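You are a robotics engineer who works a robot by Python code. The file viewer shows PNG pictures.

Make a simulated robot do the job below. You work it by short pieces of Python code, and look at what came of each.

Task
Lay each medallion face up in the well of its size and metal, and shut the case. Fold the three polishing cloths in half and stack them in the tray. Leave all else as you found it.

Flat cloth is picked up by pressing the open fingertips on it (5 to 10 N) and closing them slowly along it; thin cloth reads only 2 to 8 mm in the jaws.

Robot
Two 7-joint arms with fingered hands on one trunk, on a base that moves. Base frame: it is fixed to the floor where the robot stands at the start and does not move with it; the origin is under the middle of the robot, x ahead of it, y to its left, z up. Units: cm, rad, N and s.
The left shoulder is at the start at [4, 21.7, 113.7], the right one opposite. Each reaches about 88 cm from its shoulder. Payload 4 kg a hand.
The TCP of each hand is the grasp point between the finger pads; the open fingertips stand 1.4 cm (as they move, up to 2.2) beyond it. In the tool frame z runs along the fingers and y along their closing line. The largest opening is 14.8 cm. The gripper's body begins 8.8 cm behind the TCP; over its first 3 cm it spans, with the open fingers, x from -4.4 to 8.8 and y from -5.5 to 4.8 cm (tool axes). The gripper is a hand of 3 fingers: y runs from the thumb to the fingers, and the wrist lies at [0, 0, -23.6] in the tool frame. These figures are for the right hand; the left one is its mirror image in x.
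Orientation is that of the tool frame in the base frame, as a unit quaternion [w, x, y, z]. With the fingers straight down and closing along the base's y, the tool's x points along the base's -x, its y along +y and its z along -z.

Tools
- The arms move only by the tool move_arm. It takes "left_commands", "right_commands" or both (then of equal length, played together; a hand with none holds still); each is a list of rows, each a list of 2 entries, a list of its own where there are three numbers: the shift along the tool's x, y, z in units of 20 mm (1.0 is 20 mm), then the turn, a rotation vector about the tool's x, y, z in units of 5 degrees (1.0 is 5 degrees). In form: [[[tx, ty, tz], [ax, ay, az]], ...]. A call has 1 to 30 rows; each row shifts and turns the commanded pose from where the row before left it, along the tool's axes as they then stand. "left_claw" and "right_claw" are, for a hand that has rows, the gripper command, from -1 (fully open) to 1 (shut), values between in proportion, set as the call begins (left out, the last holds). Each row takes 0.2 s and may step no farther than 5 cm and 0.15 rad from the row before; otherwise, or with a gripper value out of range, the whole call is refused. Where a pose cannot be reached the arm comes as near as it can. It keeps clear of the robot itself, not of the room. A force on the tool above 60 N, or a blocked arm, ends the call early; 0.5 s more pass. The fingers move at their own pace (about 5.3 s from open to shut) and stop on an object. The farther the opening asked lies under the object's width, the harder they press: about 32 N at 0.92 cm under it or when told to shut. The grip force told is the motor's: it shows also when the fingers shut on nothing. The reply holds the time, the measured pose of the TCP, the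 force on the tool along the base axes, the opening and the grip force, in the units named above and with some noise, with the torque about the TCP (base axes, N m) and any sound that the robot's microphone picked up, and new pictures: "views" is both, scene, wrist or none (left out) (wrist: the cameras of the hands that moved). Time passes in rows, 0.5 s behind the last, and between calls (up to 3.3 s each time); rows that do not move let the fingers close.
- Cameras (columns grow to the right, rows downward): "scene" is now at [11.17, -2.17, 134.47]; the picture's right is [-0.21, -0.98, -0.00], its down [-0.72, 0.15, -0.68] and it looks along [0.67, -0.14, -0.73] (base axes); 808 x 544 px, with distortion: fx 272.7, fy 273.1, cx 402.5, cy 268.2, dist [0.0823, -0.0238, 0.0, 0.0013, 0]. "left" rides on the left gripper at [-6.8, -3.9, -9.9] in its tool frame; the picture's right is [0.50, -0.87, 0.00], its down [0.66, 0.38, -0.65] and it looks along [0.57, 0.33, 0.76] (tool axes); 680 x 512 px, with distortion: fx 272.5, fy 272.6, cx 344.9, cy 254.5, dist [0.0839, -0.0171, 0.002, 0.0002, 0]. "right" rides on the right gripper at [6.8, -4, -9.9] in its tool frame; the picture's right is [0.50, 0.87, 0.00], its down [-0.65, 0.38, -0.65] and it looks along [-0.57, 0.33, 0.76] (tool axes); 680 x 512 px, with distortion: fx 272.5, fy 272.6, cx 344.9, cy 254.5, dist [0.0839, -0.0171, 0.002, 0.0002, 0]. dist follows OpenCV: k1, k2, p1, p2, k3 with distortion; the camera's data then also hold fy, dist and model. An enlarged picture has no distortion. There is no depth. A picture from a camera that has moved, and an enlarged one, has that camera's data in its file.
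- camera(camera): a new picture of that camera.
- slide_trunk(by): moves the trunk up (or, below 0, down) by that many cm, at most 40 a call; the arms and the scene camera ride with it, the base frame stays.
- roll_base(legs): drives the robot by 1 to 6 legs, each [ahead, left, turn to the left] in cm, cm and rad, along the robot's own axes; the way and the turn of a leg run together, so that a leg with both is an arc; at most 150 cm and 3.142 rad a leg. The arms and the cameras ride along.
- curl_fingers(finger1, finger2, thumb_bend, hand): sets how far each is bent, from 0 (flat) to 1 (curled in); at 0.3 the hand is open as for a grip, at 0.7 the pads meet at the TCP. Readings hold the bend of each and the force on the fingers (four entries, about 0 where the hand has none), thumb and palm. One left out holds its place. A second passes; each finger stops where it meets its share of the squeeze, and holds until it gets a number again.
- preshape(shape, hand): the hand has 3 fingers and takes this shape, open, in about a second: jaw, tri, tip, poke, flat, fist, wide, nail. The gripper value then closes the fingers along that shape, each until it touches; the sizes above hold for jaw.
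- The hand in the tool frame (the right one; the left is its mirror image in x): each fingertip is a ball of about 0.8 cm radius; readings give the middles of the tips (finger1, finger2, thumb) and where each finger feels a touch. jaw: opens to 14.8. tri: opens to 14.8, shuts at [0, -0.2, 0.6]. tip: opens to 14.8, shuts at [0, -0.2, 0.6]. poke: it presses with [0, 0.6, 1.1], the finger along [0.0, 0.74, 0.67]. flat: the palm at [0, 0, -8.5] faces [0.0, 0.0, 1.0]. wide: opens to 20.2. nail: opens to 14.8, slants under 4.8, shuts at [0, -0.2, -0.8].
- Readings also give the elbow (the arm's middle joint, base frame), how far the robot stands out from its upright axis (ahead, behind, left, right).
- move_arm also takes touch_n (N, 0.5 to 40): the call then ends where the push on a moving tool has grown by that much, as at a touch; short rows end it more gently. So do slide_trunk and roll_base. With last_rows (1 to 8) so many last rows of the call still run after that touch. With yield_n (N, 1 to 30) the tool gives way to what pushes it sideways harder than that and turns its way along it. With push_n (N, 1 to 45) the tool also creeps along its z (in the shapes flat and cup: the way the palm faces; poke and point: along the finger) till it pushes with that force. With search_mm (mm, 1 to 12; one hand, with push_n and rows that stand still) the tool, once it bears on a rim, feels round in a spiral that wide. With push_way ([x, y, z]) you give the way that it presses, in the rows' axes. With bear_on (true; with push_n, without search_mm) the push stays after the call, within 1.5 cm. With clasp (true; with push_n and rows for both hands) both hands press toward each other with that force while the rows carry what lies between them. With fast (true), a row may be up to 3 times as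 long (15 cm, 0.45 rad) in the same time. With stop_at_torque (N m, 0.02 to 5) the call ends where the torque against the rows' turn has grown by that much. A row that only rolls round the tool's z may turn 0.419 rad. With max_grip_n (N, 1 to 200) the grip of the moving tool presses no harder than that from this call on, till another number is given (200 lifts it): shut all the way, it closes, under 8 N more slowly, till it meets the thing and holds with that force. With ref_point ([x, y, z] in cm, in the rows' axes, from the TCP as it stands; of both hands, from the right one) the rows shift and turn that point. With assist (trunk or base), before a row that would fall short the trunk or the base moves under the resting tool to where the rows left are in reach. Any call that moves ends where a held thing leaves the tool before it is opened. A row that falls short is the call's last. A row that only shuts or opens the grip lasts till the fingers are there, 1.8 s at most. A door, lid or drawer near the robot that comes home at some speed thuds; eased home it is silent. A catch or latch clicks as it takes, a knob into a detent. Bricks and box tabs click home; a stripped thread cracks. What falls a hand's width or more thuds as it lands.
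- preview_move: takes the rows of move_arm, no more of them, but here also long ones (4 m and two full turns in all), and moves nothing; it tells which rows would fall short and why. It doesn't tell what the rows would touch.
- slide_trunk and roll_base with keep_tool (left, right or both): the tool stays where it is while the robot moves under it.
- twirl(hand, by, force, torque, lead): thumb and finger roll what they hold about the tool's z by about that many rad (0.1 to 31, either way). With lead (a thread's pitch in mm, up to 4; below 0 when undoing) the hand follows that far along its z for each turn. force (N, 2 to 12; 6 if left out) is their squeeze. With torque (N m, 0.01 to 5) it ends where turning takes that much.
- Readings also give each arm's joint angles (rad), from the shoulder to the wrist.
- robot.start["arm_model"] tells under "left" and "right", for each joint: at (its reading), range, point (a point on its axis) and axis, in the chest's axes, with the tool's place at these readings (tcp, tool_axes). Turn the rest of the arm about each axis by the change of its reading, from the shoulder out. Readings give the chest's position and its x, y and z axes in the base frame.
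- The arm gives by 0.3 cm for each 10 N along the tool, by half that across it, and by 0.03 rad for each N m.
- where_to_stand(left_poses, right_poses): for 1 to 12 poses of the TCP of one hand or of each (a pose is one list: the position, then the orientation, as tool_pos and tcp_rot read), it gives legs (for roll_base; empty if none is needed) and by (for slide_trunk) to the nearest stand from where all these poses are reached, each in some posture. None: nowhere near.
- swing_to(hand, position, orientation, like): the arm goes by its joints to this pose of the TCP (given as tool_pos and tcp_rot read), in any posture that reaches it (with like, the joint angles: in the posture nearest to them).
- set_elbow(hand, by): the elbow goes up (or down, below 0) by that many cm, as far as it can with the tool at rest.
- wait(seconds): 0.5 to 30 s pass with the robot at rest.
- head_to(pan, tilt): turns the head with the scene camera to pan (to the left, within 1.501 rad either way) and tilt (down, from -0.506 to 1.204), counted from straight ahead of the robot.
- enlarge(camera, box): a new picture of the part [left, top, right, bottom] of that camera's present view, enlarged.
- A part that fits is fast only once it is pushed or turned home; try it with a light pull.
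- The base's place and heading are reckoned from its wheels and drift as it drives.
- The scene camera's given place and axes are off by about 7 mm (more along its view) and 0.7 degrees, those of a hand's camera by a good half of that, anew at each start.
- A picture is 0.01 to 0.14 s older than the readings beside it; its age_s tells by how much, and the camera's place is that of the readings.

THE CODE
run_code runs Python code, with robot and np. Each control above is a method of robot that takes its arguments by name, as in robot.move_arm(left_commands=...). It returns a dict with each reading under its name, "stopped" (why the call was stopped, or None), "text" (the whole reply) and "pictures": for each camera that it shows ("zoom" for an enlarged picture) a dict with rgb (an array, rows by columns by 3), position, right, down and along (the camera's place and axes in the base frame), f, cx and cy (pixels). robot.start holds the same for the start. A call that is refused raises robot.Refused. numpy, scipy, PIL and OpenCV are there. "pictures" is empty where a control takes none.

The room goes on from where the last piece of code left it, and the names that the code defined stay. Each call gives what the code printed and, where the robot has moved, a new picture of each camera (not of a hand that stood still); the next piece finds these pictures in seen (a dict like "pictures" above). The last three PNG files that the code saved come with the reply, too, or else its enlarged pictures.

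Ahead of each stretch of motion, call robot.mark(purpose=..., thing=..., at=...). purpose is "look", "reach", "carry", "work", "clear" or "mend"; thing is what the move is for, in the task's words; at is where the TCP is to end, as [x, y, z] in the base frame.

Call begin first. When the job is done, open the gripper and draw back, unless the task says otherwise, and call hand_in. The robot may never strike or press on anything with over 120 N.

Request:
begin()

```text
The code runs in /workdir/runs/start0.
time_s: 0.0
left_tool_pos: [49.42, 4.31, 96.78]
left_tcp_rot: [-0.001, -0.001, 1.0, 0.001]
left_contact_force: [0.0, 0.0, 0.0]
left_moment: [0.0, 0.0, 0.0]
left_width: 14.78
left_grasp_force: 0.0
left_shape: jaw
left_bend: [0.3, 0.3, 0.3]
left_finger forces: [0.0, 0.0, 0.0, 0.0, 0.0, 0.0]
left_fingertips: [[-7.15, 4.14, 0.6], [7.1, 4.11, 0.56], [0.01, -8.22, 0.57]]
left_joint angles: [1.765, 0.333, -1.639, 1.658, -1.993, 1.88, -0.853]
left_elbow: [38.9, 30.8, 120.3]
right_tool_pos: [19.74, -57.61, 95.17]
right_tcp_rot: [-0.003, -0.002, 1.0, -0.001]
right_contact_force: [0.0, 0.0, 0.0]
right_moment: [0.0, 0.0, 0.0]
right_width: 14.78
right_grasp_force: 0.0
right_shape: jaw
right_bend: [0.3, 0.3, 0.3]
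right_finger forces: [0.1, 0.0, 0.0, 0.2, 0.0, 0.1]
right_fingertips: [[7.12, 4.07, 0.63], [-7.15, 4.08, 0.57], [0.04, -8.16, 0.64]]
right_joint angles: [1.539, 0.346, 1.379, 2.059, 0.731, 2.196, -1.616]
right_elbow: [37.4, -36.8, 113.2]
trunk travel left (down, up): [-30.7, 19.9]
robot x, y, heading: [-0.19, 0.17, 0.001]
stands out: [59.0, 28.0, 37.0, 67.0]
chest position: [0.68, -0.32, 114.0]
chest axes: [[1.0, 0.0, -0.006], [0.0, 1.0, 0.0029], [0.006, -0.0029, 1.0]]
head pan, tilt: [-0.211, 0.815]
at 0 s; pictures: scene, right, left
```

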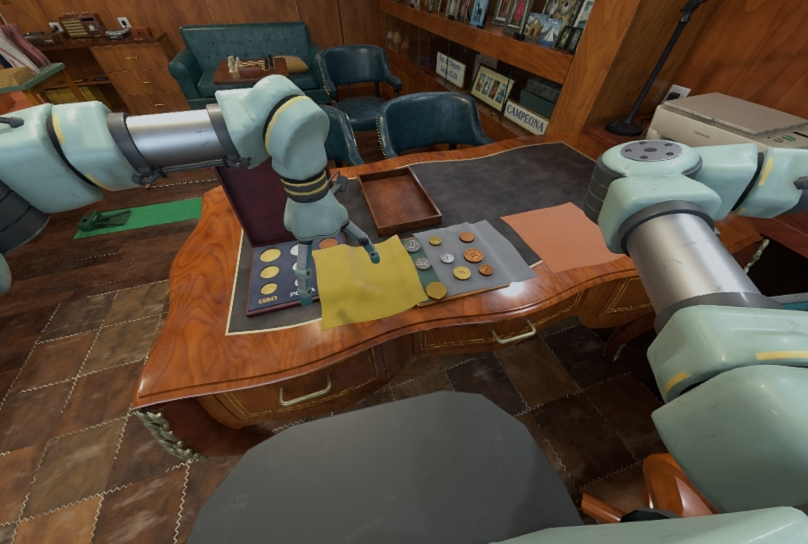

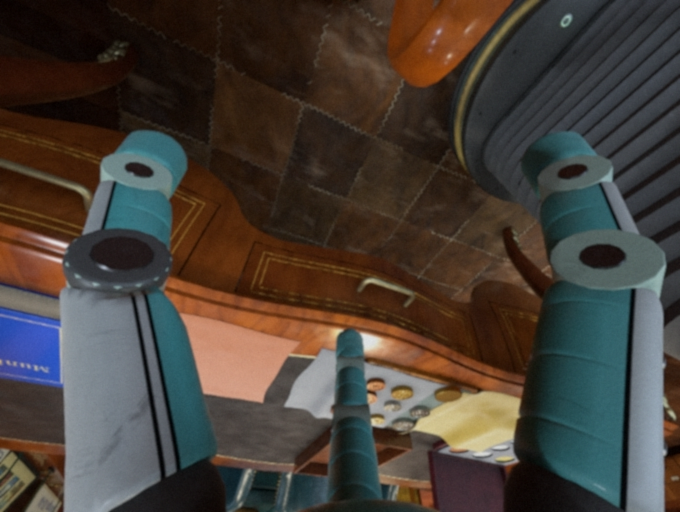

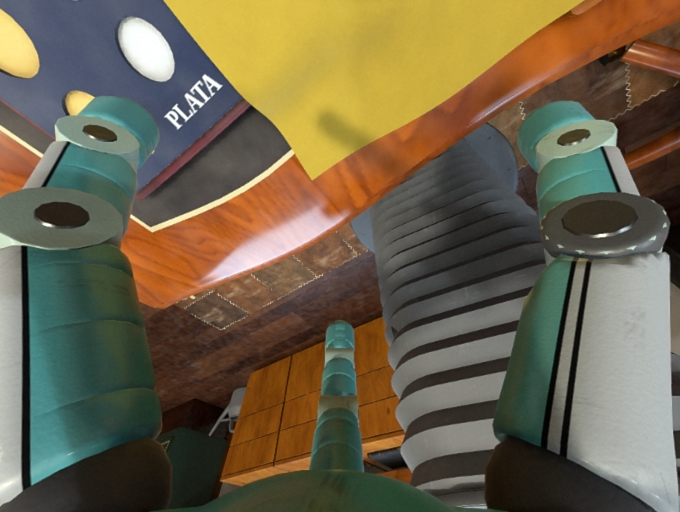

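```python
import numpy as np, cv2
from PIL import Image
print(robot.start.keys())
for k,v in robot.start['pictures'].items():
    print(k,{a:b for a,b in v.items() if a!='rgb'})
print(robot.start['arm_model'])
z1=robot.enlarge(camera='scene',box=[200,150,420,340])
z2=robot.enlarge(camera='scene',box=[380,190,550,320])
z3=robot.enlarge(camera='scene',box=[340,130,680,320])
print(z1['text'])
print({a:b for a,b in z1['pictures']['zoom'].items() if a!='rgb'}, z1['pictures']['zoom']['rgb'].shape)
```

```text
dict_keys(['stopped', 'text', 'time_s', 'left_tool_pos', 'left_tcp_rot', 'left_contact_force', 'left_moment', 'left_width', 'left_grasp_force', 'left_shape', 'left_bend', 'left_finger forces', 'left_fingertips', 'left_joint angles', 'left_elbow', 'right_tool_pos', 'right_tcp_rot', 'right_contact_force', 'right_moment', 'right_width', 'right_grasp_force', 'right_shape', 'right_bend', 'right_finger forces', 'right_fingertips', 'right_joint angles', 'right_elbow', 'trunk travel left (down, up)', 'robot x, y, heading', 'stands out', 'chest position', 'chest axes', 'head pan, tilt', 'pictures', 'arm_model'])
scene {'position': array([ 11.17,  -2.17, 134.47]), 'right': array([-0.2094, -0.9778, -0.0015]), 'down': array([-0.716 ,  0.1544, -0.6808]), 'along': array([ 0.666 , -0.1415, -0.7324]), 'f': 272.7, 'cx': 402.5, 'cy': 268.2, 'fy': 273.1, 'dist': array([ 0.0823, -0.0238,  0.    ,  0.0013,  0.    ]), 'model': 'radial', 'age_s': 0.103}
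right {'position': array([ 12.92, -61.65, 105.11]), 'right': array([-0.5042,  0.8635,  0.0011]), 'down': array([0.6566, 0.3827, 0.6499]), 'along': array([ 0.5608,  0.3284, -0.76  ]), 'f': 272.5, 'cx': 344.9, 'cy': 254.5, 'fy': 272.6, 'dist': array([ 0.0839, -0.0171,  0.002 ,  0.0002,  0.    ]), 'model': 'radial', 'age_s': 0.113}
left {'position': array([ 56.23,   0.35, 106.69]), 'right': array([-0.4985, -0.867 , -0.0009]), 'down': array([-0.6552,  0.3761,  0.6552]), 'along': array([-0.5677,  0.3271, -0.7555]), 'f': 272.5, 'cx': 344.9, 'cy': 254.5, 'fy': 272.6, 'dist': array([ 0.0839, -0.0171,  0.002 ,  0.0002,  0.    ]), 'model': 'radial', 'age_s': 0.115}
{'left': {'at': [1.76453, 0.33353, -1.63886, 1.65789, -1.99317, 1.87885, -0.85329], 'range': [[-1.15192, 2.96706], [-0.40143, 2.56563], [-2.56563, 2.56563], [0.03491, 2.51327], [-2.86234, 2.86234], [-2.86234, 2.86234], [-3.00197, 3.00197]], 'point': [[3.32, 14.97, -0.36], [3.32, 21.98, -0.38], [13.47, 25.57, 1.66], [38.15, 31.12, 6.43], [43.25, 23.26, 6.85], [48.0, 4.98, 6.56], [48.06, 4.95, 1.06]], 'axis': [[0.0, -1.0, 0.0029], [-0.1984, 0.0028, 0.9801], [-0.9261, -0.3279, -0.1865], [0.1761, 0.0615, -0.9825], [-0.2518, 0.9677, 0.0154], [0.5632, 0.6554, 0.5032], [-0.0109, 0.0048, 0.9999]], 'slides': [False, False, False, False, False, False, False], 'tcp': [48.26, 4.86, -17.01], 'tool_axes': [[-0.9999, -0.0011, -0.0109], [-0.0011, 1.0, -0.0048], [0.0109, -0.0048, -0.9999]]}, 'right': {'at': [1.53886, 0.34488, 1.37933, 2.06036, 0.73199, 2.19632, -1.61583], 'range': [[-1.15192, 2.96706], [-0.40143, 2.56563], [-2.56563, 2.56563], [0.03491, 2.51327], [-2.86234, 2.86234], [-2.86234, 2.86234], [-3.00197, 3.00197]], 'point': [[3.32, -14.32, -0.28], [3.32, -21.33, -0.26], [13.63, -25.04, -0.52], [36.7, -36.45, -0.51], [32.24, -44.49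, 1.39], [18.43, -56.88, 4.95], [18.47, -56.92, -0.55]], 'axis': [[0.0, -1.0, 0.0029], [-0.026, -0.0029, -0.9997], [0.9408, -0.3381, -0.0235], [-0.0898, -0.1818, -0.9792], [-0.7308, -0.656, 0.1888], [-0.0318, -0.8692, -0.4935], [0.0072, -0.008, -0.9999]], 'slides': [False, False, False, False, False, False, False], 'tcp': [18.6, -57.07, -18.61], 'tool_axes': [[-1.0, -0.0042, -0.0071], [-0.0042, 1.0, -0.008], [0.0072, -0.008, -0.9999]]}}
2.91 times; it has an f, cx and cy of its own
{'position': array([ 11.17,  -2.17, 134.47]), 'right': array([-0.2094, -0.9778, -0.0015]), 'down': array([-0.716 ,  0.1544, -0.6808]), 'along': array([ 0.666 , -0.1415, -0.7324]), 'f': 792.4, 'cx': 663.1, 'cy': 337.9, 'age_s': 0.103} (545, 808, 3)
at 0 s; pictures: 002_zoom.png, 003_zoom.png, 004_zoom.png
```

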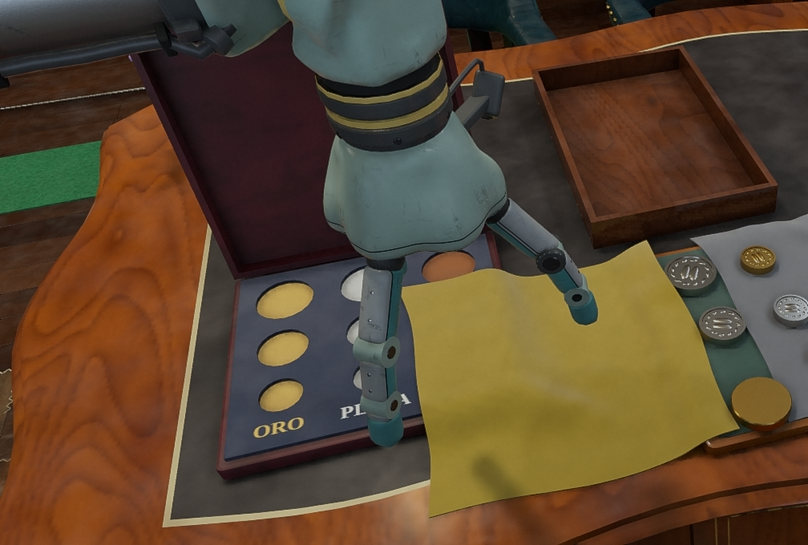

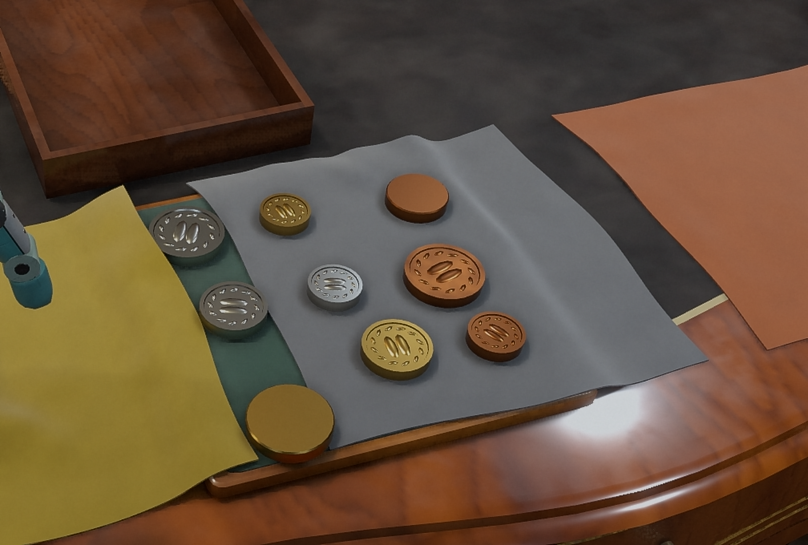

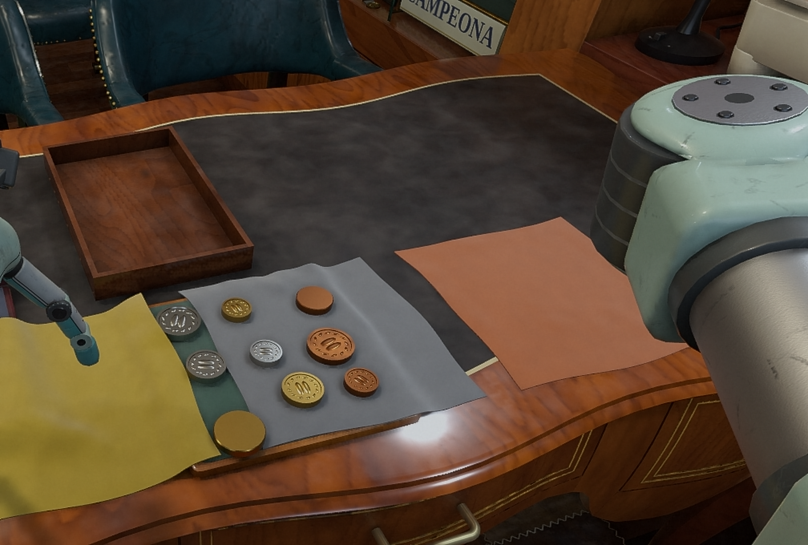

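```python
from scipy.spatial.transform import Rotation as Rot
def ray(p,u,v):
    fy=p.get('fy',p['f'])
    if 'dist' in p and p['dist'] is not None:
        K=np.array([[p['f'],0,p['cx']],[0,fy,p['cy']],[0,0,1.]])
        xy=cv2.undistortPointsIter(np.array([[[u,v]]],float),K,np.array(p['dist'],float),None,None,(3,50,1e-9))[0,0]
    else:
        xy=((u-p['cx'])/p['f'],(v-p['cy'])/fy)
    d=np.array(p['along'])+xy[0]*np.array(p['right'])+xy[1]*np.array(p['down'])
    return np.array(p['position'],float),d/np.linalg.norm(d)
def onz(p,u,v,z):
    o,d=ray(p,u,v); return o+d*(z-o[2])/d[2]
def proj(p,X):
    X=np.atleast_2d(X)-np.array(p['position'])
    c=np.stack([X@np.array(p['right']),X@np.array(p['down']),X@np.array(p['along'])],1)
    fy=p.get('fy',p['f'])
    K=np.array([[p['f'],0,p['cx']],[0,fy,p['cy']],[0,0,1.]])
    d=np.array(p['dist'],float) if 'dist' in p else np.zeros(5)
    return cv2.projectPoints(c,np.zeros(3),np.zeros(3),K,d)[0][:,0]
def tri(*obs):
    A=np.zeros((3,3));b=np.zeros(3);L=[]
    for p,u,v in obs:
        o,d=ray(p,u,v);M=np.eye(3)-np.outer(d,d);A+=M;b+=M@o;L.append((o,M))
    X=np.linalg.solve(A,b)
    return X,[round(float(np.linalg.norm(M@(X-o))),2) for o,M in L]
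def zoom(cam,box):
    return robot.enlarge(camera=cam,box=[int(b) for b in box])['pictures']['zoom']
np.set_printoptions(precision=2,suppress=True,linewidth=150)
Z1=z1['pictures']['zoom'];Z2=z2['pictures']['zoom'];Z3=z3['pictures']['zoom']
ZR=zoom('right',[340,340,540,480])
ZR2=zoom('right',[160,290,360,440])
ZL=zoom('left',[0,0,360,270])
```

```text
at 0 s; pictures: 005_zoom.png, 006_zoom.png, 007_zoom.png
```

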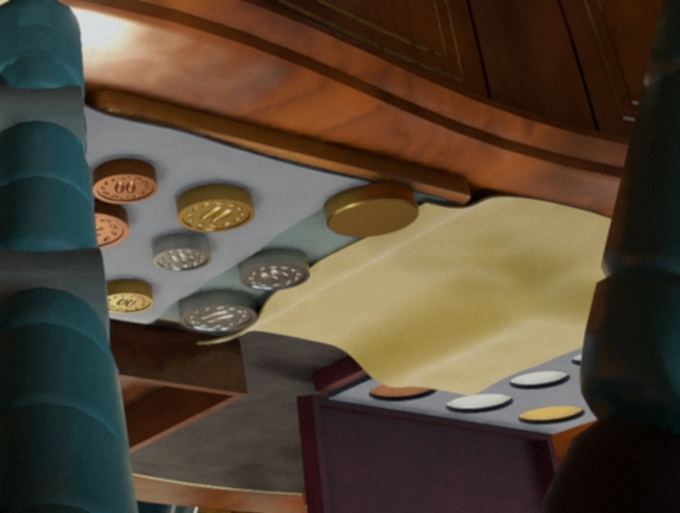

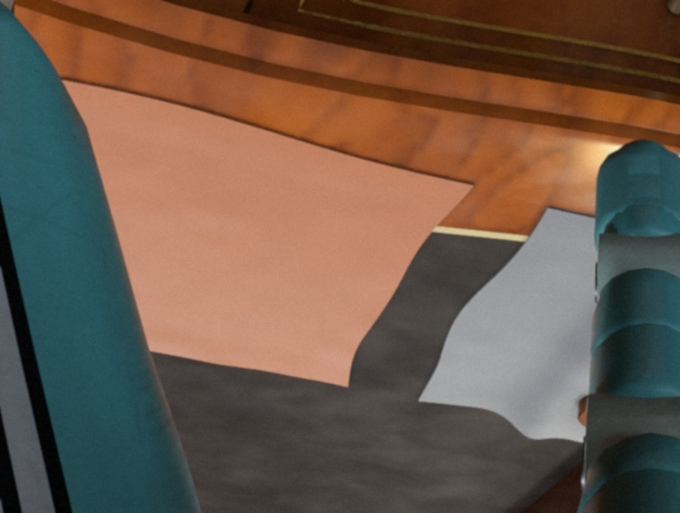

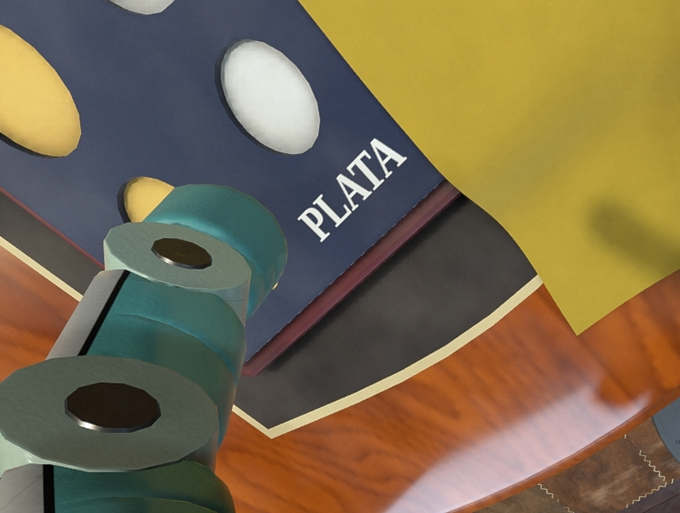

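```python
print('yellow near-left corner',tri((Z1,430,516),(ZL,579,334)))
print('inlay corner',tri((Z1,164,526),(ZL,271,437)))
print('salmon near-left',tri((Z2,768,349),(ZR2,473,184)))
print('salmon far-left',tri((Z2,552,116),(ZR2,349,387)))
print('grey near-right',tri((Z2,709,360),(ZR2,548,208)))
print('grey far-right',tri((Z2,494,125),(ZR2,419,401)))
for n,a,b in [('Gl',(290,417),(372,217)),('Gm',(397,346),(216,214)),('Bs',(497,333),(125,186)),('Ss',(335,284),(182,258)),('Sm',(233,305),(275,275)),('Sl',(187,232),(218,318)),('Gs',(286,211),(127,301))]:
    print(n,tri((Z2,*a),(ZR,*b)))
print('yellow far-right',tri((Z2,123,185),(ZR,197,343)))
print('well gold L',tri((Z1,285,300),(ZR,551,413)))
print('well bronze L',tri((Z1,449,267),(ZR,402,391)))
```

```text
yellow near-left corner (array([46.55,  9.46, 79.4 ]), [0.38, 0.38])
inlay corner (array([50.3 , 29.83, 79.31]), [0.42, 0.42])
salmon near-left (array([ 48.81, -48.72,  81.96]), [0.31, 0.31])
salmon far-left (array([ 73.02, -46.01,  81.84]), [0.57, 0.57])
grey near-right (array([ 48.92, -44.91,  81.85]), [0.22, 0.22])
grey far-right (array([ 73.15, -41.51,  81.68]), [0.53, 0.53])
Gl (array([ 49.34, -18.55,  82.92]), [0.14, 0.14])
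Gm (array([ 52.95, -26.27,  83.14]), [0.2, 0.2])
Bs (array([ 52.5 , -32.42,  83.28]), [0.25, 0.25])
Ss (array([ 58.67, -24.28,  83.11]), [0.28, 0.28])
Sm (array([ 58.46, -17.61,  82.86]), [0.29, 0.29])
Sl (array([ 65.5 , -16.35,  82.93]), [0.29, 0.29])
Gs (array([ 65.82, -23.2 ,  83.11]), [0.38, 0.38])
yellow far-right (array([ 71.7 , -13.25,  82.29]), [0.38, 0.38])
well gold L (array([70.91, 21.69, 81.95]), [0.26, 0.26])
well bronze L (array([72.01,  6.35, 82.26]), [0.25, 0.25])
at 0 s; pictures: none, as the robot has not moved
```

```python
from scipy.optimize import least_squares
S0=robot.start['pictures']['scene'];R0=robot.start['pictures']['right'];L0=robot.start['pictures']['left']
def corr(p,e):
    # e: 6 (shift, rotation) in camera axes
    q=dict(p);A=np.stack([p['right'],p['down'],p['along']],1).astype(float)
    U,_,Vt=np.linalg.svd(A);A=U@Vt
    B=A@Rot.from_rotvec(e[3:]).as_matrix()
    q['position']=np.array(p['position'])+A@e[:3];q['right'],q['down'],q['along']=B.T
    return q
for u,v in [(470,140),(500,200),(560,250),(680,335),(455,120),(490,50)]:
    o,d=ray(R0,u,v);print((u,v),o+d*(0-o[1])/d[1])
for z in (80.5,):
    print('tray bottom near', onz(Z3,96,299,z),onz(Z3,252,268,z))
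    for h in (3,3.5):print('tray top',[onz(Z3,*a,z+h) for a in [(92,279),(254,246),(171,127),(43,148)]])
    print('salmon',[onz(Z3,*a,z) for a in [(522,389),(395,252),(561,217),(688,349)]])
    print('grey',[onz(Z2,*a,z+h) for a,h in [((709,360),0),((494,125),0),((187,183),1),((330,449),1)]])
    print('yellow',[onz(Z1,*a,z+h) for a,h in [((430,516),0),((402,287),2),((647,240),1.5),((738,428),1)]])
    print('case',[onz(Z1,*a,z+h) for a,h in [((222,483),0),((219,470),1.8),((236,279),1.8),((495,232),1.8)]])
    print('desk front',[onz(S0,*a,z) for a in [(133,405),(200,394),(300,372),(380,340),(430,323),(500,312),(560,292),(600,276),(640,268)]])
    print('desk left/back',[onz(S0,*a,z) for a in [(170,285),(203,195),(360,165),(480,150),(560,138)]])
Image.fromarray(S0['rgb']).resize((1616,1088),Image.LANCZOS).save('s.png')
```

```text
(470, 140) [20.27  0.   -8.32]
(500, 200) [25.79  0.   30.49]
(560, 250) [23.54  0.   56.44]
(680, 335) [20.18  0.   79.62]
(455, 120) [ 18.92   0.   -31.5 ]
(490, 50) [ -7.6   -0.   -48.28]
tray bottom near [74.37 -8.29 80.5 ] [ 76.14 -28.61  80.5 ]
tray top [array([74.53, -8.04, 83.5 ]), array([ 76.69, -28.72,  83.5 ]), array([108.82, -25.53,  83.5 ]), array([106.55,  -5.45,  83.5 ])]
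tray top [array([73.91, -7.98, 84.  ]), array([ 76.04, -28.46,  84.  ]), array([107.86, -25.3 ,  84.  ]), array([105.61,  -5.41,  84.  ])]
salmon [array([ 50.3, -50.4,  80.5]), array([ 75.41, -47.86,  80.5 ]), array([ 77.95, -73.83,  80.5 ]), array([ 51.81, -72.06,  80.5 ])]
grey [array([ 50.15, -46.22,  80.5 ]), array([ 75.3 , -42.92,  80.5 ]), array([ 72.43, -18.1 ,  81.5 ]), array([ 47.85, -20.63,  81.5 ])]
yellow [array([45.73,  8.86, 80.5 ]), array([70.15, 10.73, 82.5 ]), array([ 72.58, -13.56,  82.  ]), array([ 48.11, -16.32,  81.5 ])]
case [array([52.23, 25.  , 80.5 ]), array([52.16, 24.52, 82.3 ]), array([74.92, 26.49, 82.3 ]), array([76.77,  1.52, 82.3 ])]
desk front [array([37.98, 41.15, 80.5 ]), array([37.29, 30.41, 80.5 ]), array([37.26, 12.98, 80.5 ]), array([40.58, -3.41, 80.5 ]), array([ 42.36, -15.14,  80.5 ]), array([ 41.9 , -31.83,  80.5 ]), array([ 44.42, -48.47,  80.5 ]), array([ 47.05, -61.  ,  80.5 ]), array([ 47.43, -72.37,  80.5 ])]
desk left/back [array([66.81, 44.58, 80.5 ]), array([108.24,  47.3 ,  80.5 ]), array([120.17,  -7.63,  80.5 ]), array([121.95, -60.39,  80.5 ]), array([123.93, -99.2 ,  80.5 ])]
at 0 s; pictures: s.png
```

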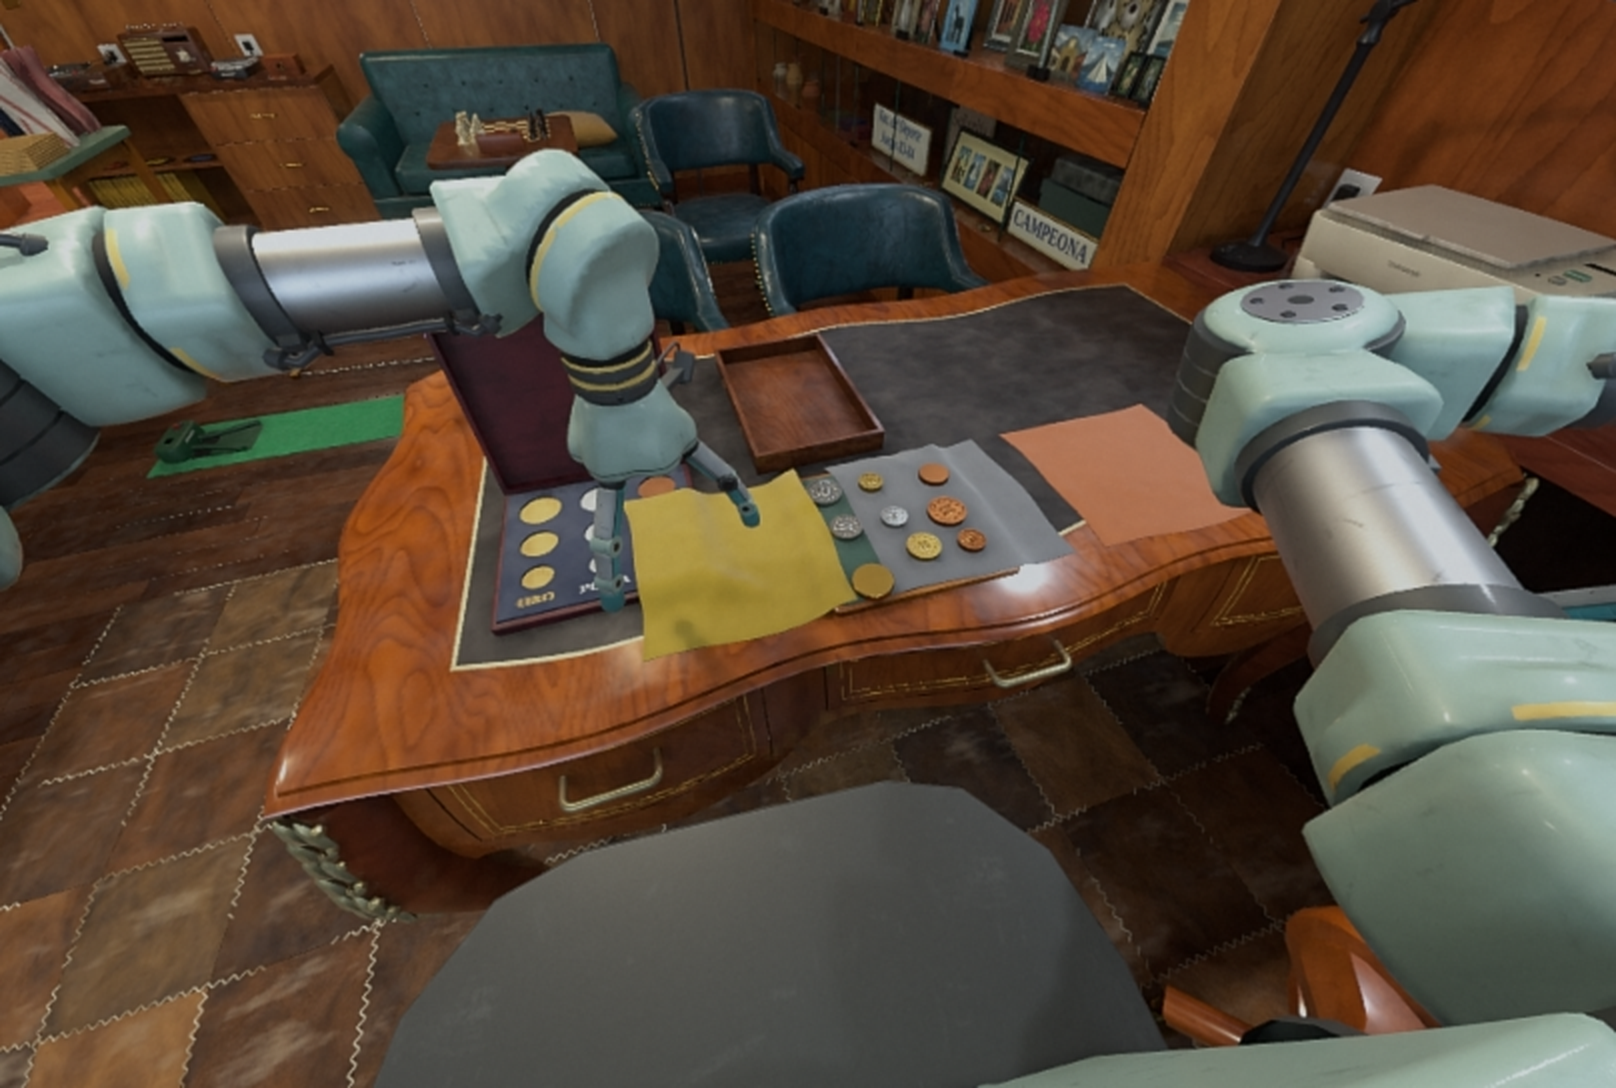

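```python
print('chair leg',tri((S0,655,455),(R0,425,86)))
for u,v in [(372,220),(385,330),(400,420),(415,490),(490,128),(520,190),(545,250)]:
    o,d=ray(L0,u,v);print((u,v),o+d*(3-o[0])/d[0])
ZA=zoom('scene',[540,400,808,544])
ZB=zoom('right',[360,0,680,240])
ZC=zoom('left',[330,60,680,512])
```

```text
chair leg (array([ 13.08, -51.15,  70.09]), [0.54, 0.54])
(372, 220) [ 3.   19.62 23.17]
(385, 330) [ 3.   20.07 69.31]
(400, 420) [ 3.   19.52 87.9 ]
(415, 490) [ 3.   18.75 97.12]
(490, 128) [  3.   -28.64   1.12]
(520, 190) [  3.   -21.51  40.31]
(545, 250) [  3.   -16.78  61.78]
at 0 s; pictures: 008_zoom.png, 009_zoom.png, 010_zoom.png
```

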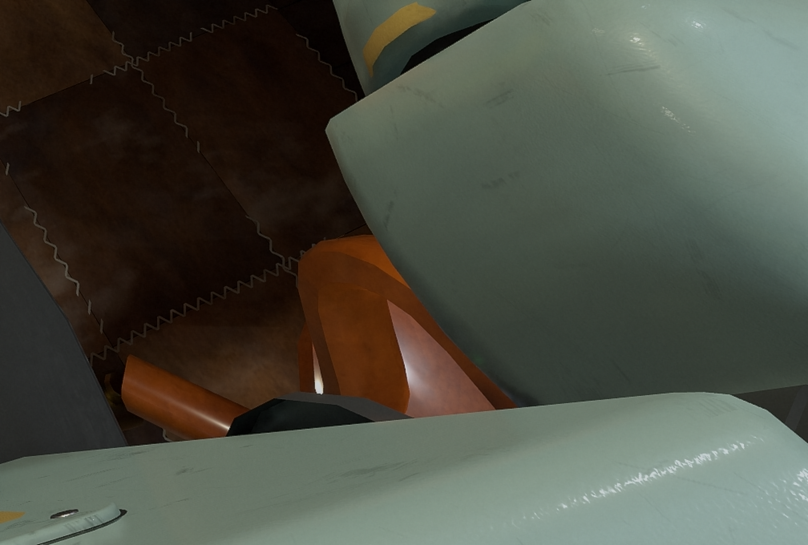

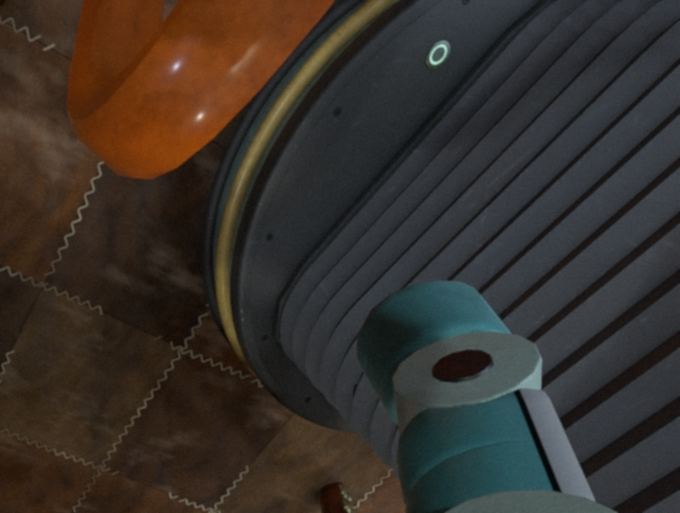

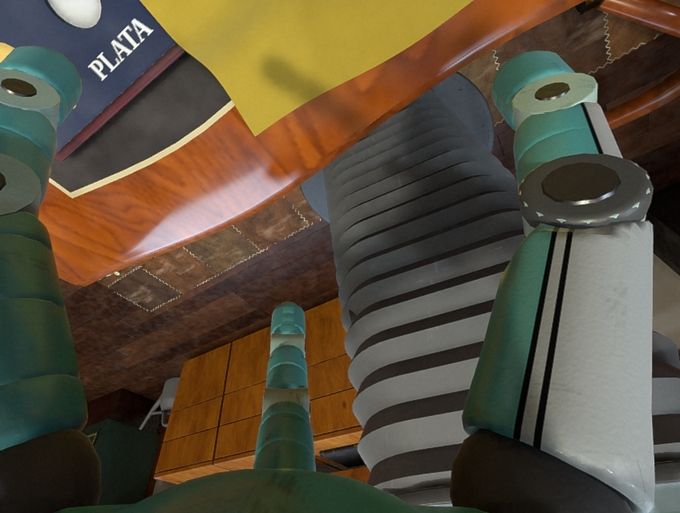

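```python
print('caster',onz(ZA,125,375,12),onz(ZA,125,375,20), onz(ZA,108,385,3))
print('handle mid',tri((S0,498,341),(R0,364,281)),tri((S0,534,331),(R0,413,294)))
AM=robot.start['arm_model']
def fk(hand,q,full=False):
    m=AM[hand];R=np.eye(3);t=np.zeros(3);pts=[]
    for i in range(7):
        a=np.array(m['axis'][i]);a=a/np.linalg.norm(a);p=np.array(m['point'][i])
        pts.append(R@p+t)
        Ri=Rot.from_rotvec(a*(q[i]-m['at'][i])).as_matrix()
        t=R@(p-Ri@p)+t;R=R@Ri
    P=R@np.array(m['tcp'])+t;A=R@np.array(m['tool_axes']).T
    return (P,A,np.array(pts)) if full else (P,A)
for h in ('left','right'):
    m=AM[h];q=np.array(m['at']);print(h,fk(h,q))
    for e in (0.035,0.1,0.2,0.3,0.5):
        q[3]=e;P,A,pts=fk(h,q,True);print(e,np.linalg.norm(pts[5]-pts[1]),np.linalg.norm(P-A[:,2]*23.6-pts[1]))
rng=np.random.default_rng(0)
def ik(hand,P,A,q0=None,n=1):
    m=AM[hand];lo,hi=np.array(m['range']).T;lo=lo+.03;hi=hi-.03;best=None
    q0=np.array(m['at'] if q0 is None else q0)
    for k in range(n):
        s=np.clip(q0+(rng.normal(size=7)*.7 if k else 0),lo+1e-3,hi-1e-3)
        def f(q):
            p,a=fk(hand,q);return np.r_[p-P,20*Rot.from_matrix(a@A.T).as_rotvec(),0.02*(q-s)]
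        r=least_squares(f,s,bounds=(lo,hi),max_nfev=60);e=np.linalg.norm(r.fun[:6])
        if best is None or e<best[0]-1e-2:best=(e,r.x)
    return best
ZD=zoom('scene',[330,290,600,400])
ZE=zoom('right',[230,230,500,400])
```

```text
caster [  7.69 -62.12  12.  ] [  7.91 -58.2   20.  ] [  7.02 -63.92   3.  ]
handle mid (array([ 44.52, -36.9 ,  64.59]), [2.16, 2.16]) (array([ 35.57, -37.45,  78.47]), [1.17, 1.17])
left (array([ 48.26,   4.86, -17.01]), array([[-1.  , -0.  ,  0.01],
       [-0.  ,  1.  , -0.  ],
       [-0.01, -0.  , -1.  ]]))
0.035 64.39209670680104 64.3989915100137
0.1 64.51810362653609 64.52521451220022
0.2 64.58130958544214 64.58873380805953
0.3 64.48603597748973 64.49374967498228
0.5 63.821472463291514 63.82969039210354
right (array([ 18.6 , -57.07, -18.61]), array([[-1.  , -0.  ,  0.01],
       [-0.  ,  1.  , -0.01],
       [-0.01, -0.01, -1.  ]]))
0.035 64.40169443848379 64.40961030818
0.1 64.52774691497991 64.5357886847764
0.2 64.59099512286657 64.59920913772248
0.3 64.4957299493335 64.50408982930259
0.5 63.83108160651101 63.83965245130975
at 0 s; pictures: 011_zoom.png, 012_zoom.png
```

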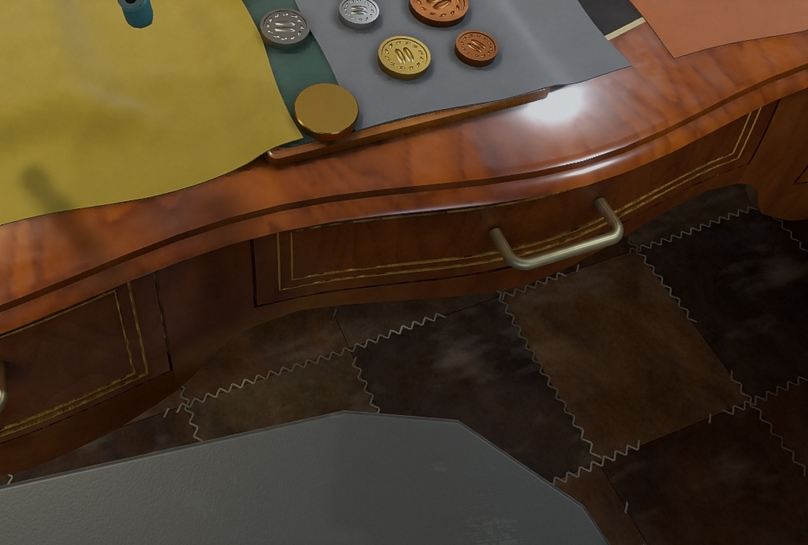

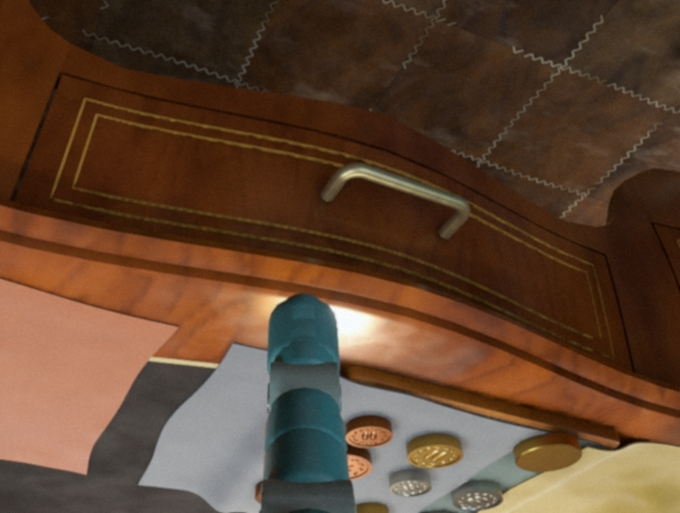

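```python
print('handle',tri((ZD,518,264),(ZE,464,206)),tri((ZD,619,233),(ZE,350,170)))
print('handle feet',tri((ZD,494,232),(ZE,446,234)),tri((ZD,600,201),(ZE,327,198)))
obs=[ # (on desk?, [(cam,pic,u,v)...])
(1,[('s',Z1,430,516),('l',ZL,579,334)]),(1,[('s',Z1,164,526),('l',ZL,271,437)]),
(1,[('s',Z1,222,483),('l',ZL,250,376)]) if 0 else (1,[('s',Z2,768,349),('r',ZR2,473,184)]),
(1,[('s',Z2,552,116),('r',ZR2,349,387)]),(1,[('s',Z2,709,360),('r',ZR2,548,208)]),(1,[('s',Z2,494,125),('r',ZR2,419,401)]),
(0,[('s',Z2,123,185),('r',ZR,197,343)]),(0,[('s',Z1,285,300),('r',ZR,551,413)]),(0,[('s',Z1,449,267),('r',ZR,402,391)]),
(0,[('s',ZD,494,232),('r',ZE,446,234)]),(0,[('s',ZD,600,201),('r',ZE,327,198)]),
(0,[('s',Z1,342,419),('l',ZL,323,241)]),(0,[('s',Z1,411,404),('l',ZL,406,157)]),
(0,[('s',Z2,397,346),('r',ZR,216,214)]),(0,[('s',Z2,187,232),('r',ZR,218,318)]),(0,[('s',Z2,497,333),('r',ZR,125,186)])]
X0=np.array([tri(*[(p,u,v) for c,p,u,v in o])[0] for d,o in obs])
idx={'s':0,'l':1,'r':2}
def res(x):
    E=x[:18].reshape(3,6);zt=x[18];X=x[19:].reshape(-1,3);r=[]
    for (d,o),P in zip(obs,X):
        for c,p,u,v in o: r+=list((proj(corr(p,E[idx[c]]),P)[0]-(u,v))/1.5)
        if d:r.append((P[2]-zt)/0.1)
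    sg=np.array([[.4,.4,.6,.007,.007,.007],[.22,.22,.3,.004,.004,.004],[.22,.22,.3,.004,.004,.004]])
    return np.r_[r,(E/sg).ravel()]
r=least_squares(res,np.r_[np.zeros(18),80.5,X0.ravel()])
print(r.cost,r.x[18]);E0=r.x[:18].reshape(3,6);print(np.round(E0[:,:3],2),np.degrees(E0[:,3:]));print(r.x[19:].reshape(-1,3))
print('sd z',np.sqrt(np.linalg.inv(r.jac.T@r.jac)[18,18]))
Sc=corr(S0,E0[0]);zt=r.x[18]
print('desk front',[onz(Sc,*a,zt-1) for a in [(200,398),(300,377),(340,361),(380,345),(410,334),(430,330),(500,318),(560,298),(600,281)]])
```

```text
handle (array([ 38.67, -32.48,  72.48]), [0.17, 0.17]) (array([ 39.29, -41.64,  72.97]), [0.15, 0.15])
handle feet (array([ 41.69, -31.75,  72.59]), [0.11, 0.11]) (array([ 42.3 , -41.56,  73.09]), [0.1, 0.1])
9.829155800002233 80.38756438122616
[[-0.43 -0.22  1.49]
 [ 0.01  0.22  0.15]
 [-0.15 -0.07 -0.15]] [[ 0.03 -0.74  0.17]
 [-0.15  0.05 -0.11]
 [-0.1  -0.19  0.26]]
[[ 46.61   9.69  80.41]
 [ 50.21  29.58  80.33]
 [ 50.97 -48.18  80.39]
 [ 75.71 -45.58  80.41]
 [ 50.98 -44.23  80.42]
 [ 75.67 -40.94  80.38]
 [ 73.47 -12.24  81.56]
 [ 72.25  22.76  81.63]
 [ 73.49   7.41  81.81]
 [ 43.27 -30.71  71.28]
 [ 44.16 -40.74  71.4 ]
 [ 56.31  16.38  81.98]
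 [ 56.83  10.91  81.83]
 [ 54.53 -25.26  82.32]
 [ 67.15 -15.35  82.23]
 [ 54.22 -31.47  82.32]]
sd z 0.28539442874101023
desk front [array([38.01, 31.53, 79.39]), array([37.75, 13.99, 79.39]), array([39.27,  6.24, 79.39]), array([40.97, -2.27, 79.39]), array([42.15, -9.13, 79.39]), array([ 42.19, -13.71,  79.39]), array([ 41.95, -30.1 ,  79.39]), array([ 44.35, -46.23,  79.39]), array([ 47.13, -58.5 ,  79.39])]
at 0 s; pictures: none, as the robot has not moved
```

```python
from scipy.interpolate import PchipInterpolator, CubicSpline
from scipy.spatial.transform import Slerp
ST=dict(robot.start);LOG=[]
def upd(r,show=True):
    ST.update({k:v for k,v in r.items() if k not in('pictures',)});LOG.append(r)
    if show:
        s='t=%.1f stop=%s'%(r['time_s'],r['stopped'])
        for h in('left','right'):
            s+='\n %s p=%s F=%s w=%.2f g=%.1f ff=%s'%(h,np.array(ST[h+'_tool_pos']),np.array(ST[h+'_contact_force']),ST[h+'_width'],ST[h+'_grasp_force'],ST[h+'_finger forces'])
        known=set(ST.keys())
        ex=[l for l in r['text'].split('\n') if l.split(':')[0] not in known]
        print(s,ex if ex else '')
    return r
def q2R(q): return Rot.from_quat([q[1],q[2],q[3],q[0]]).as_matrix()
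def R2q(R):
    q=Rot.from_matrix(R).as_quat();return [float(q[3]),float(q[0]),float(q[1]),float(q[2])]
def pose(h): return np.array(ST[h+'_tool_pos'],float),q2R(ST[h+'_tcp_rot'])
def Rz(a): return Rot.from_euler('z',a,degrees=True).as_matrix()
def down(yaw,tilt=0,az=0):
    # fingers down; the wrist leans by tilt degrees toward azimuth az
    ax=np.array([-np.sin(np.radians(az)),np.cos(np.radians(az)),0])
    return Rot.from_rotvec(ax*np.radians(tilt)).as_matrix()@Rz(yaw)@np.diag([-1.,1,-1])
def leg_to(x,y,th):
    x0,y0,t0=ST['robot x, y, heading'];d=np.radians(th)-t0
    w=Rz(-np.degrees(t0))[:2,:2]@np.array([x-x0,y-y0])
    M=np.eye(2) if abs(d)<1e-4 else np.array([[np.sin(d),-(1-np.cos(d))],[1-np.cos(d),np.sin(d)]])/d
    a=np.linalg.solve(M,w);return [float(a[0]),float(a[1]),float(d)]
L=leg_to(16.3,-10,20);print(L)
robot.mark(purpose='reach',thing='yellow polishing cloth',at=[61.3,10.9,96.8])
r=upd(robot.roll_base(legs=[L]));print(r['text'])
```

```text
[14.540323765987985, -12.95146733097766, 0.3480658503988659]
t=2.4 stop=None
 left p=[61.23 10.63 96.82] F=[-0.6  0.1 -0.8] w=14.78 g=0.1 ff=[0.0, 0.1, 0.1, 0.0, 0.0, 0.1]
 right p=[ 54.33 -57.64  95.25] F=[ 0.2 -0.5  0.3] w=14.78 g=0.0 ff=[0.0, 0.0, 0.0, 0.1, 0.0, 0.0] 
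time_s: 2.4
left_tool_pos: [61.23, 10.63, 96.82]
left_tcp_rot: [-0.001, -0.172, 0.985, 0.001]
left_contact_force: [-0.6, 0.1, -0.8]
left_moment: [-0.02, -0.1, 0.0]
left_width: 14.78
left_grasp_force: 0.1
left_shape: jaw
left_bend: [0.3, 0.3, 0.3]
left_finger forces: [0.0, 0.1, 0.1, 0.0, 0.0, 0.1]
left_fingertips: [[-7.15, 4.14, 0.6], [7.1, 4.11, 0.56], [0.01, -8.22, 0.57]]
left_joint angles: [1.765, 0.328, -1.641, 1.649, -1.991, 1.881, -0.857]
left_elbow: [42.6, 31.8, 120.3]
right_tool_pos: [54.33, -57.64, 95.25]
right_tcp_rot: [-0.002, -0.174, 0.985, -0.001]
right_contact_force: [0.2, -0.5, 0.3]
right_moment: [0.09, 0.01, -0.01]
right_width: 14.78
right_grasp_force: 0.0
right_shape: jaw
right_bend: [0.3, 0.3, 0.3]
right_finger forces: [0.0, 0.0, 0.0, 0.1, 0.0, 0.0]
right_fingertips: [[7.12, 4.07, 0.63], [-7.15, 4.08, 0.57], [0.04, -8.16, 0.64]]
right_joint angles: [1.536, 0.344, 1.381, 2.051, 0.731, 2.199, -1.607]
right_elbow: [63.9, -32.1, 113.1]
trunk travel left (down, up): [-30.7, 19.9]
robot x, y, heading: [16.33, -10.26, 0.341]
stands out: [59.0, 28.0, 37.0, 67.0]
chest position: [16.77, -10.12, 113.98]
chest axes: [[0.941, 0.3383, -0.0039], [-0.3383, 0.941, 0.0011], [0.0041, 0.0003, 1.0]]
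head pan, tilt: [-0.211, 0.815]
at 2 s; pictures: scene, right, left
```

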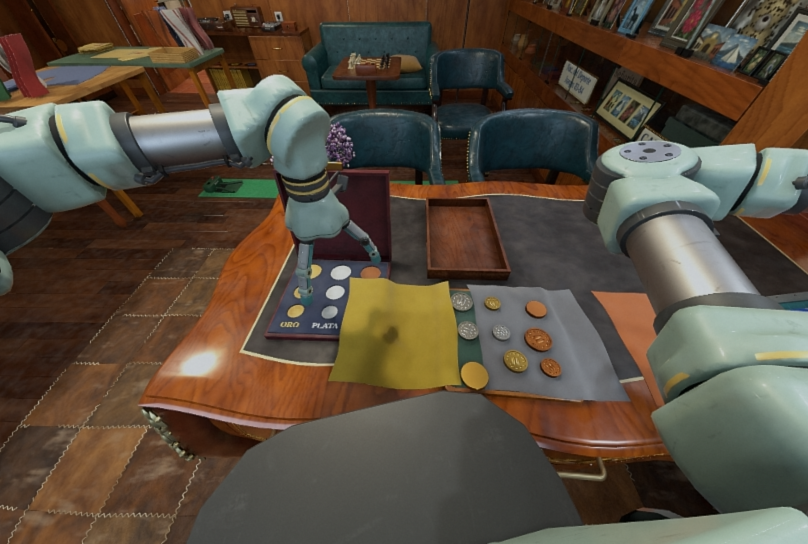

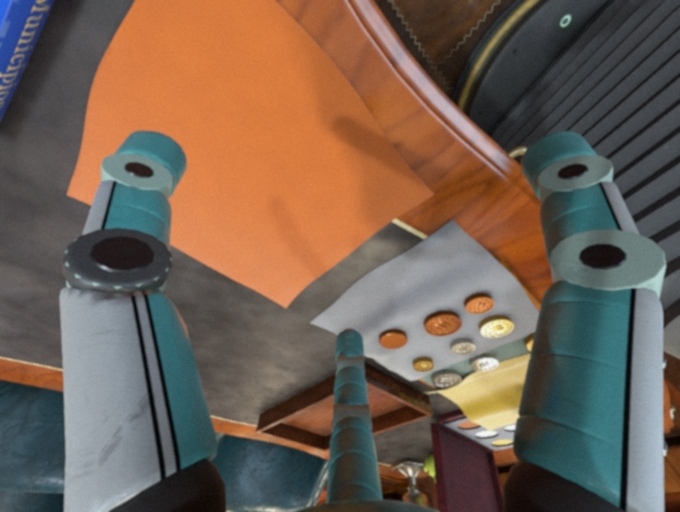

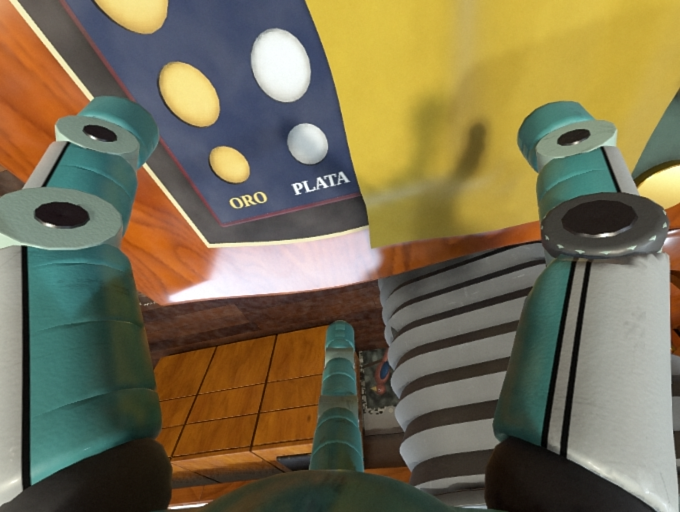

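```python
A_s,A_l,A_r=seen['scene'],seen['left'],seen['right']
A1=zoom('scene',[230,240,470,400])
A2=zoom('scene',[430,270,640,410])
A3=zoom('scene',[280,150,530,310])
```

```text
at 2 s; pictures: 015_zoom.png, 016_zoom.png, 017_zoom.png
```

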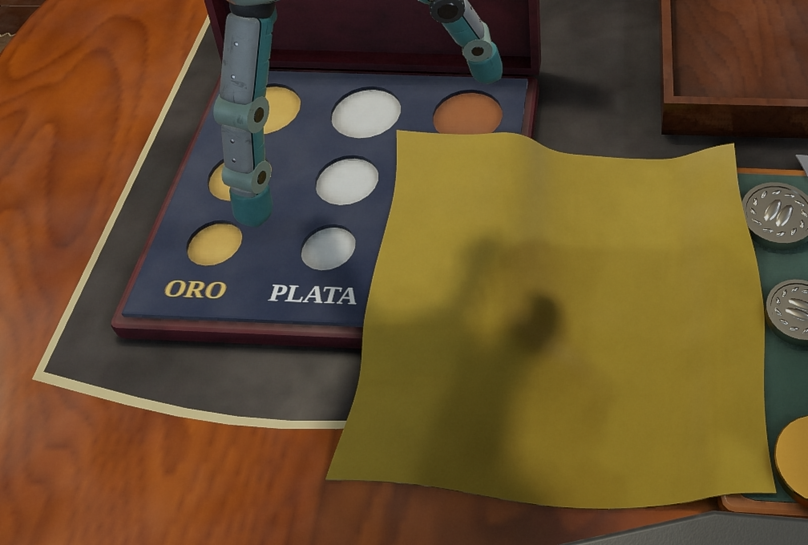

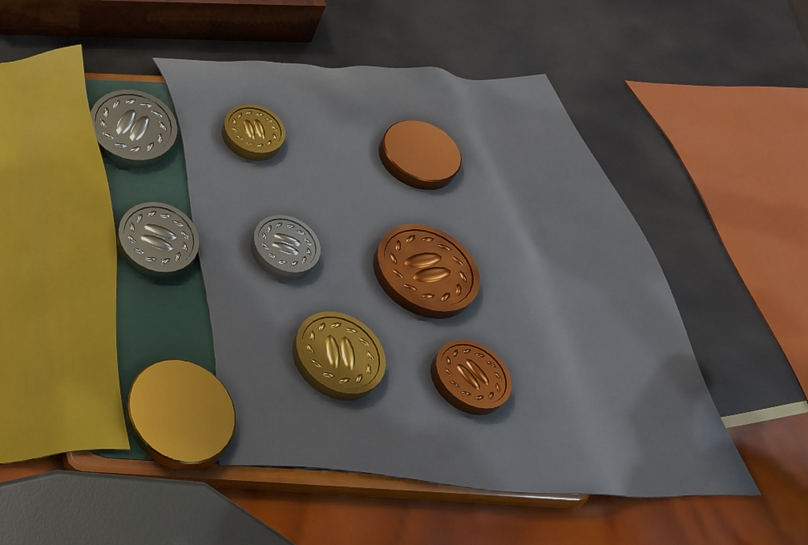

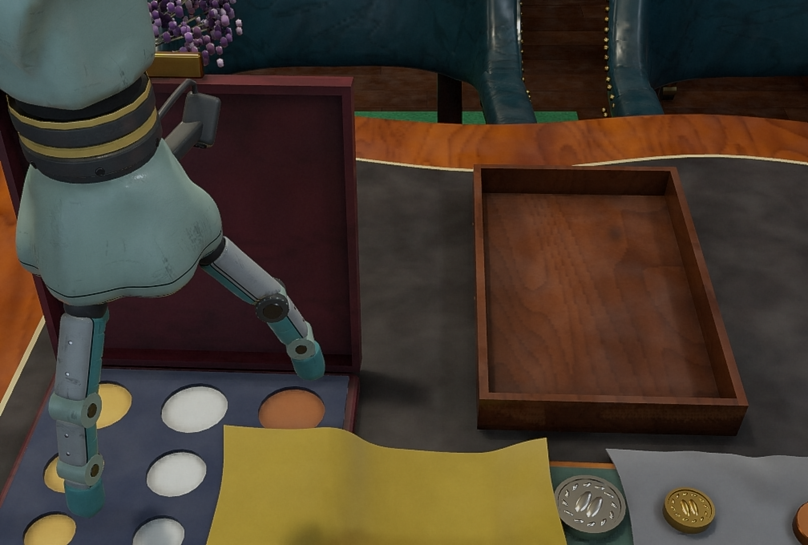

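```python
A4=zoom('left',[120,0,460,256])
A5=zoom('right',[260,180,560,460])
```

```text
at 2 s; pictures: 018_zoom.png, 019_zoom.png
```

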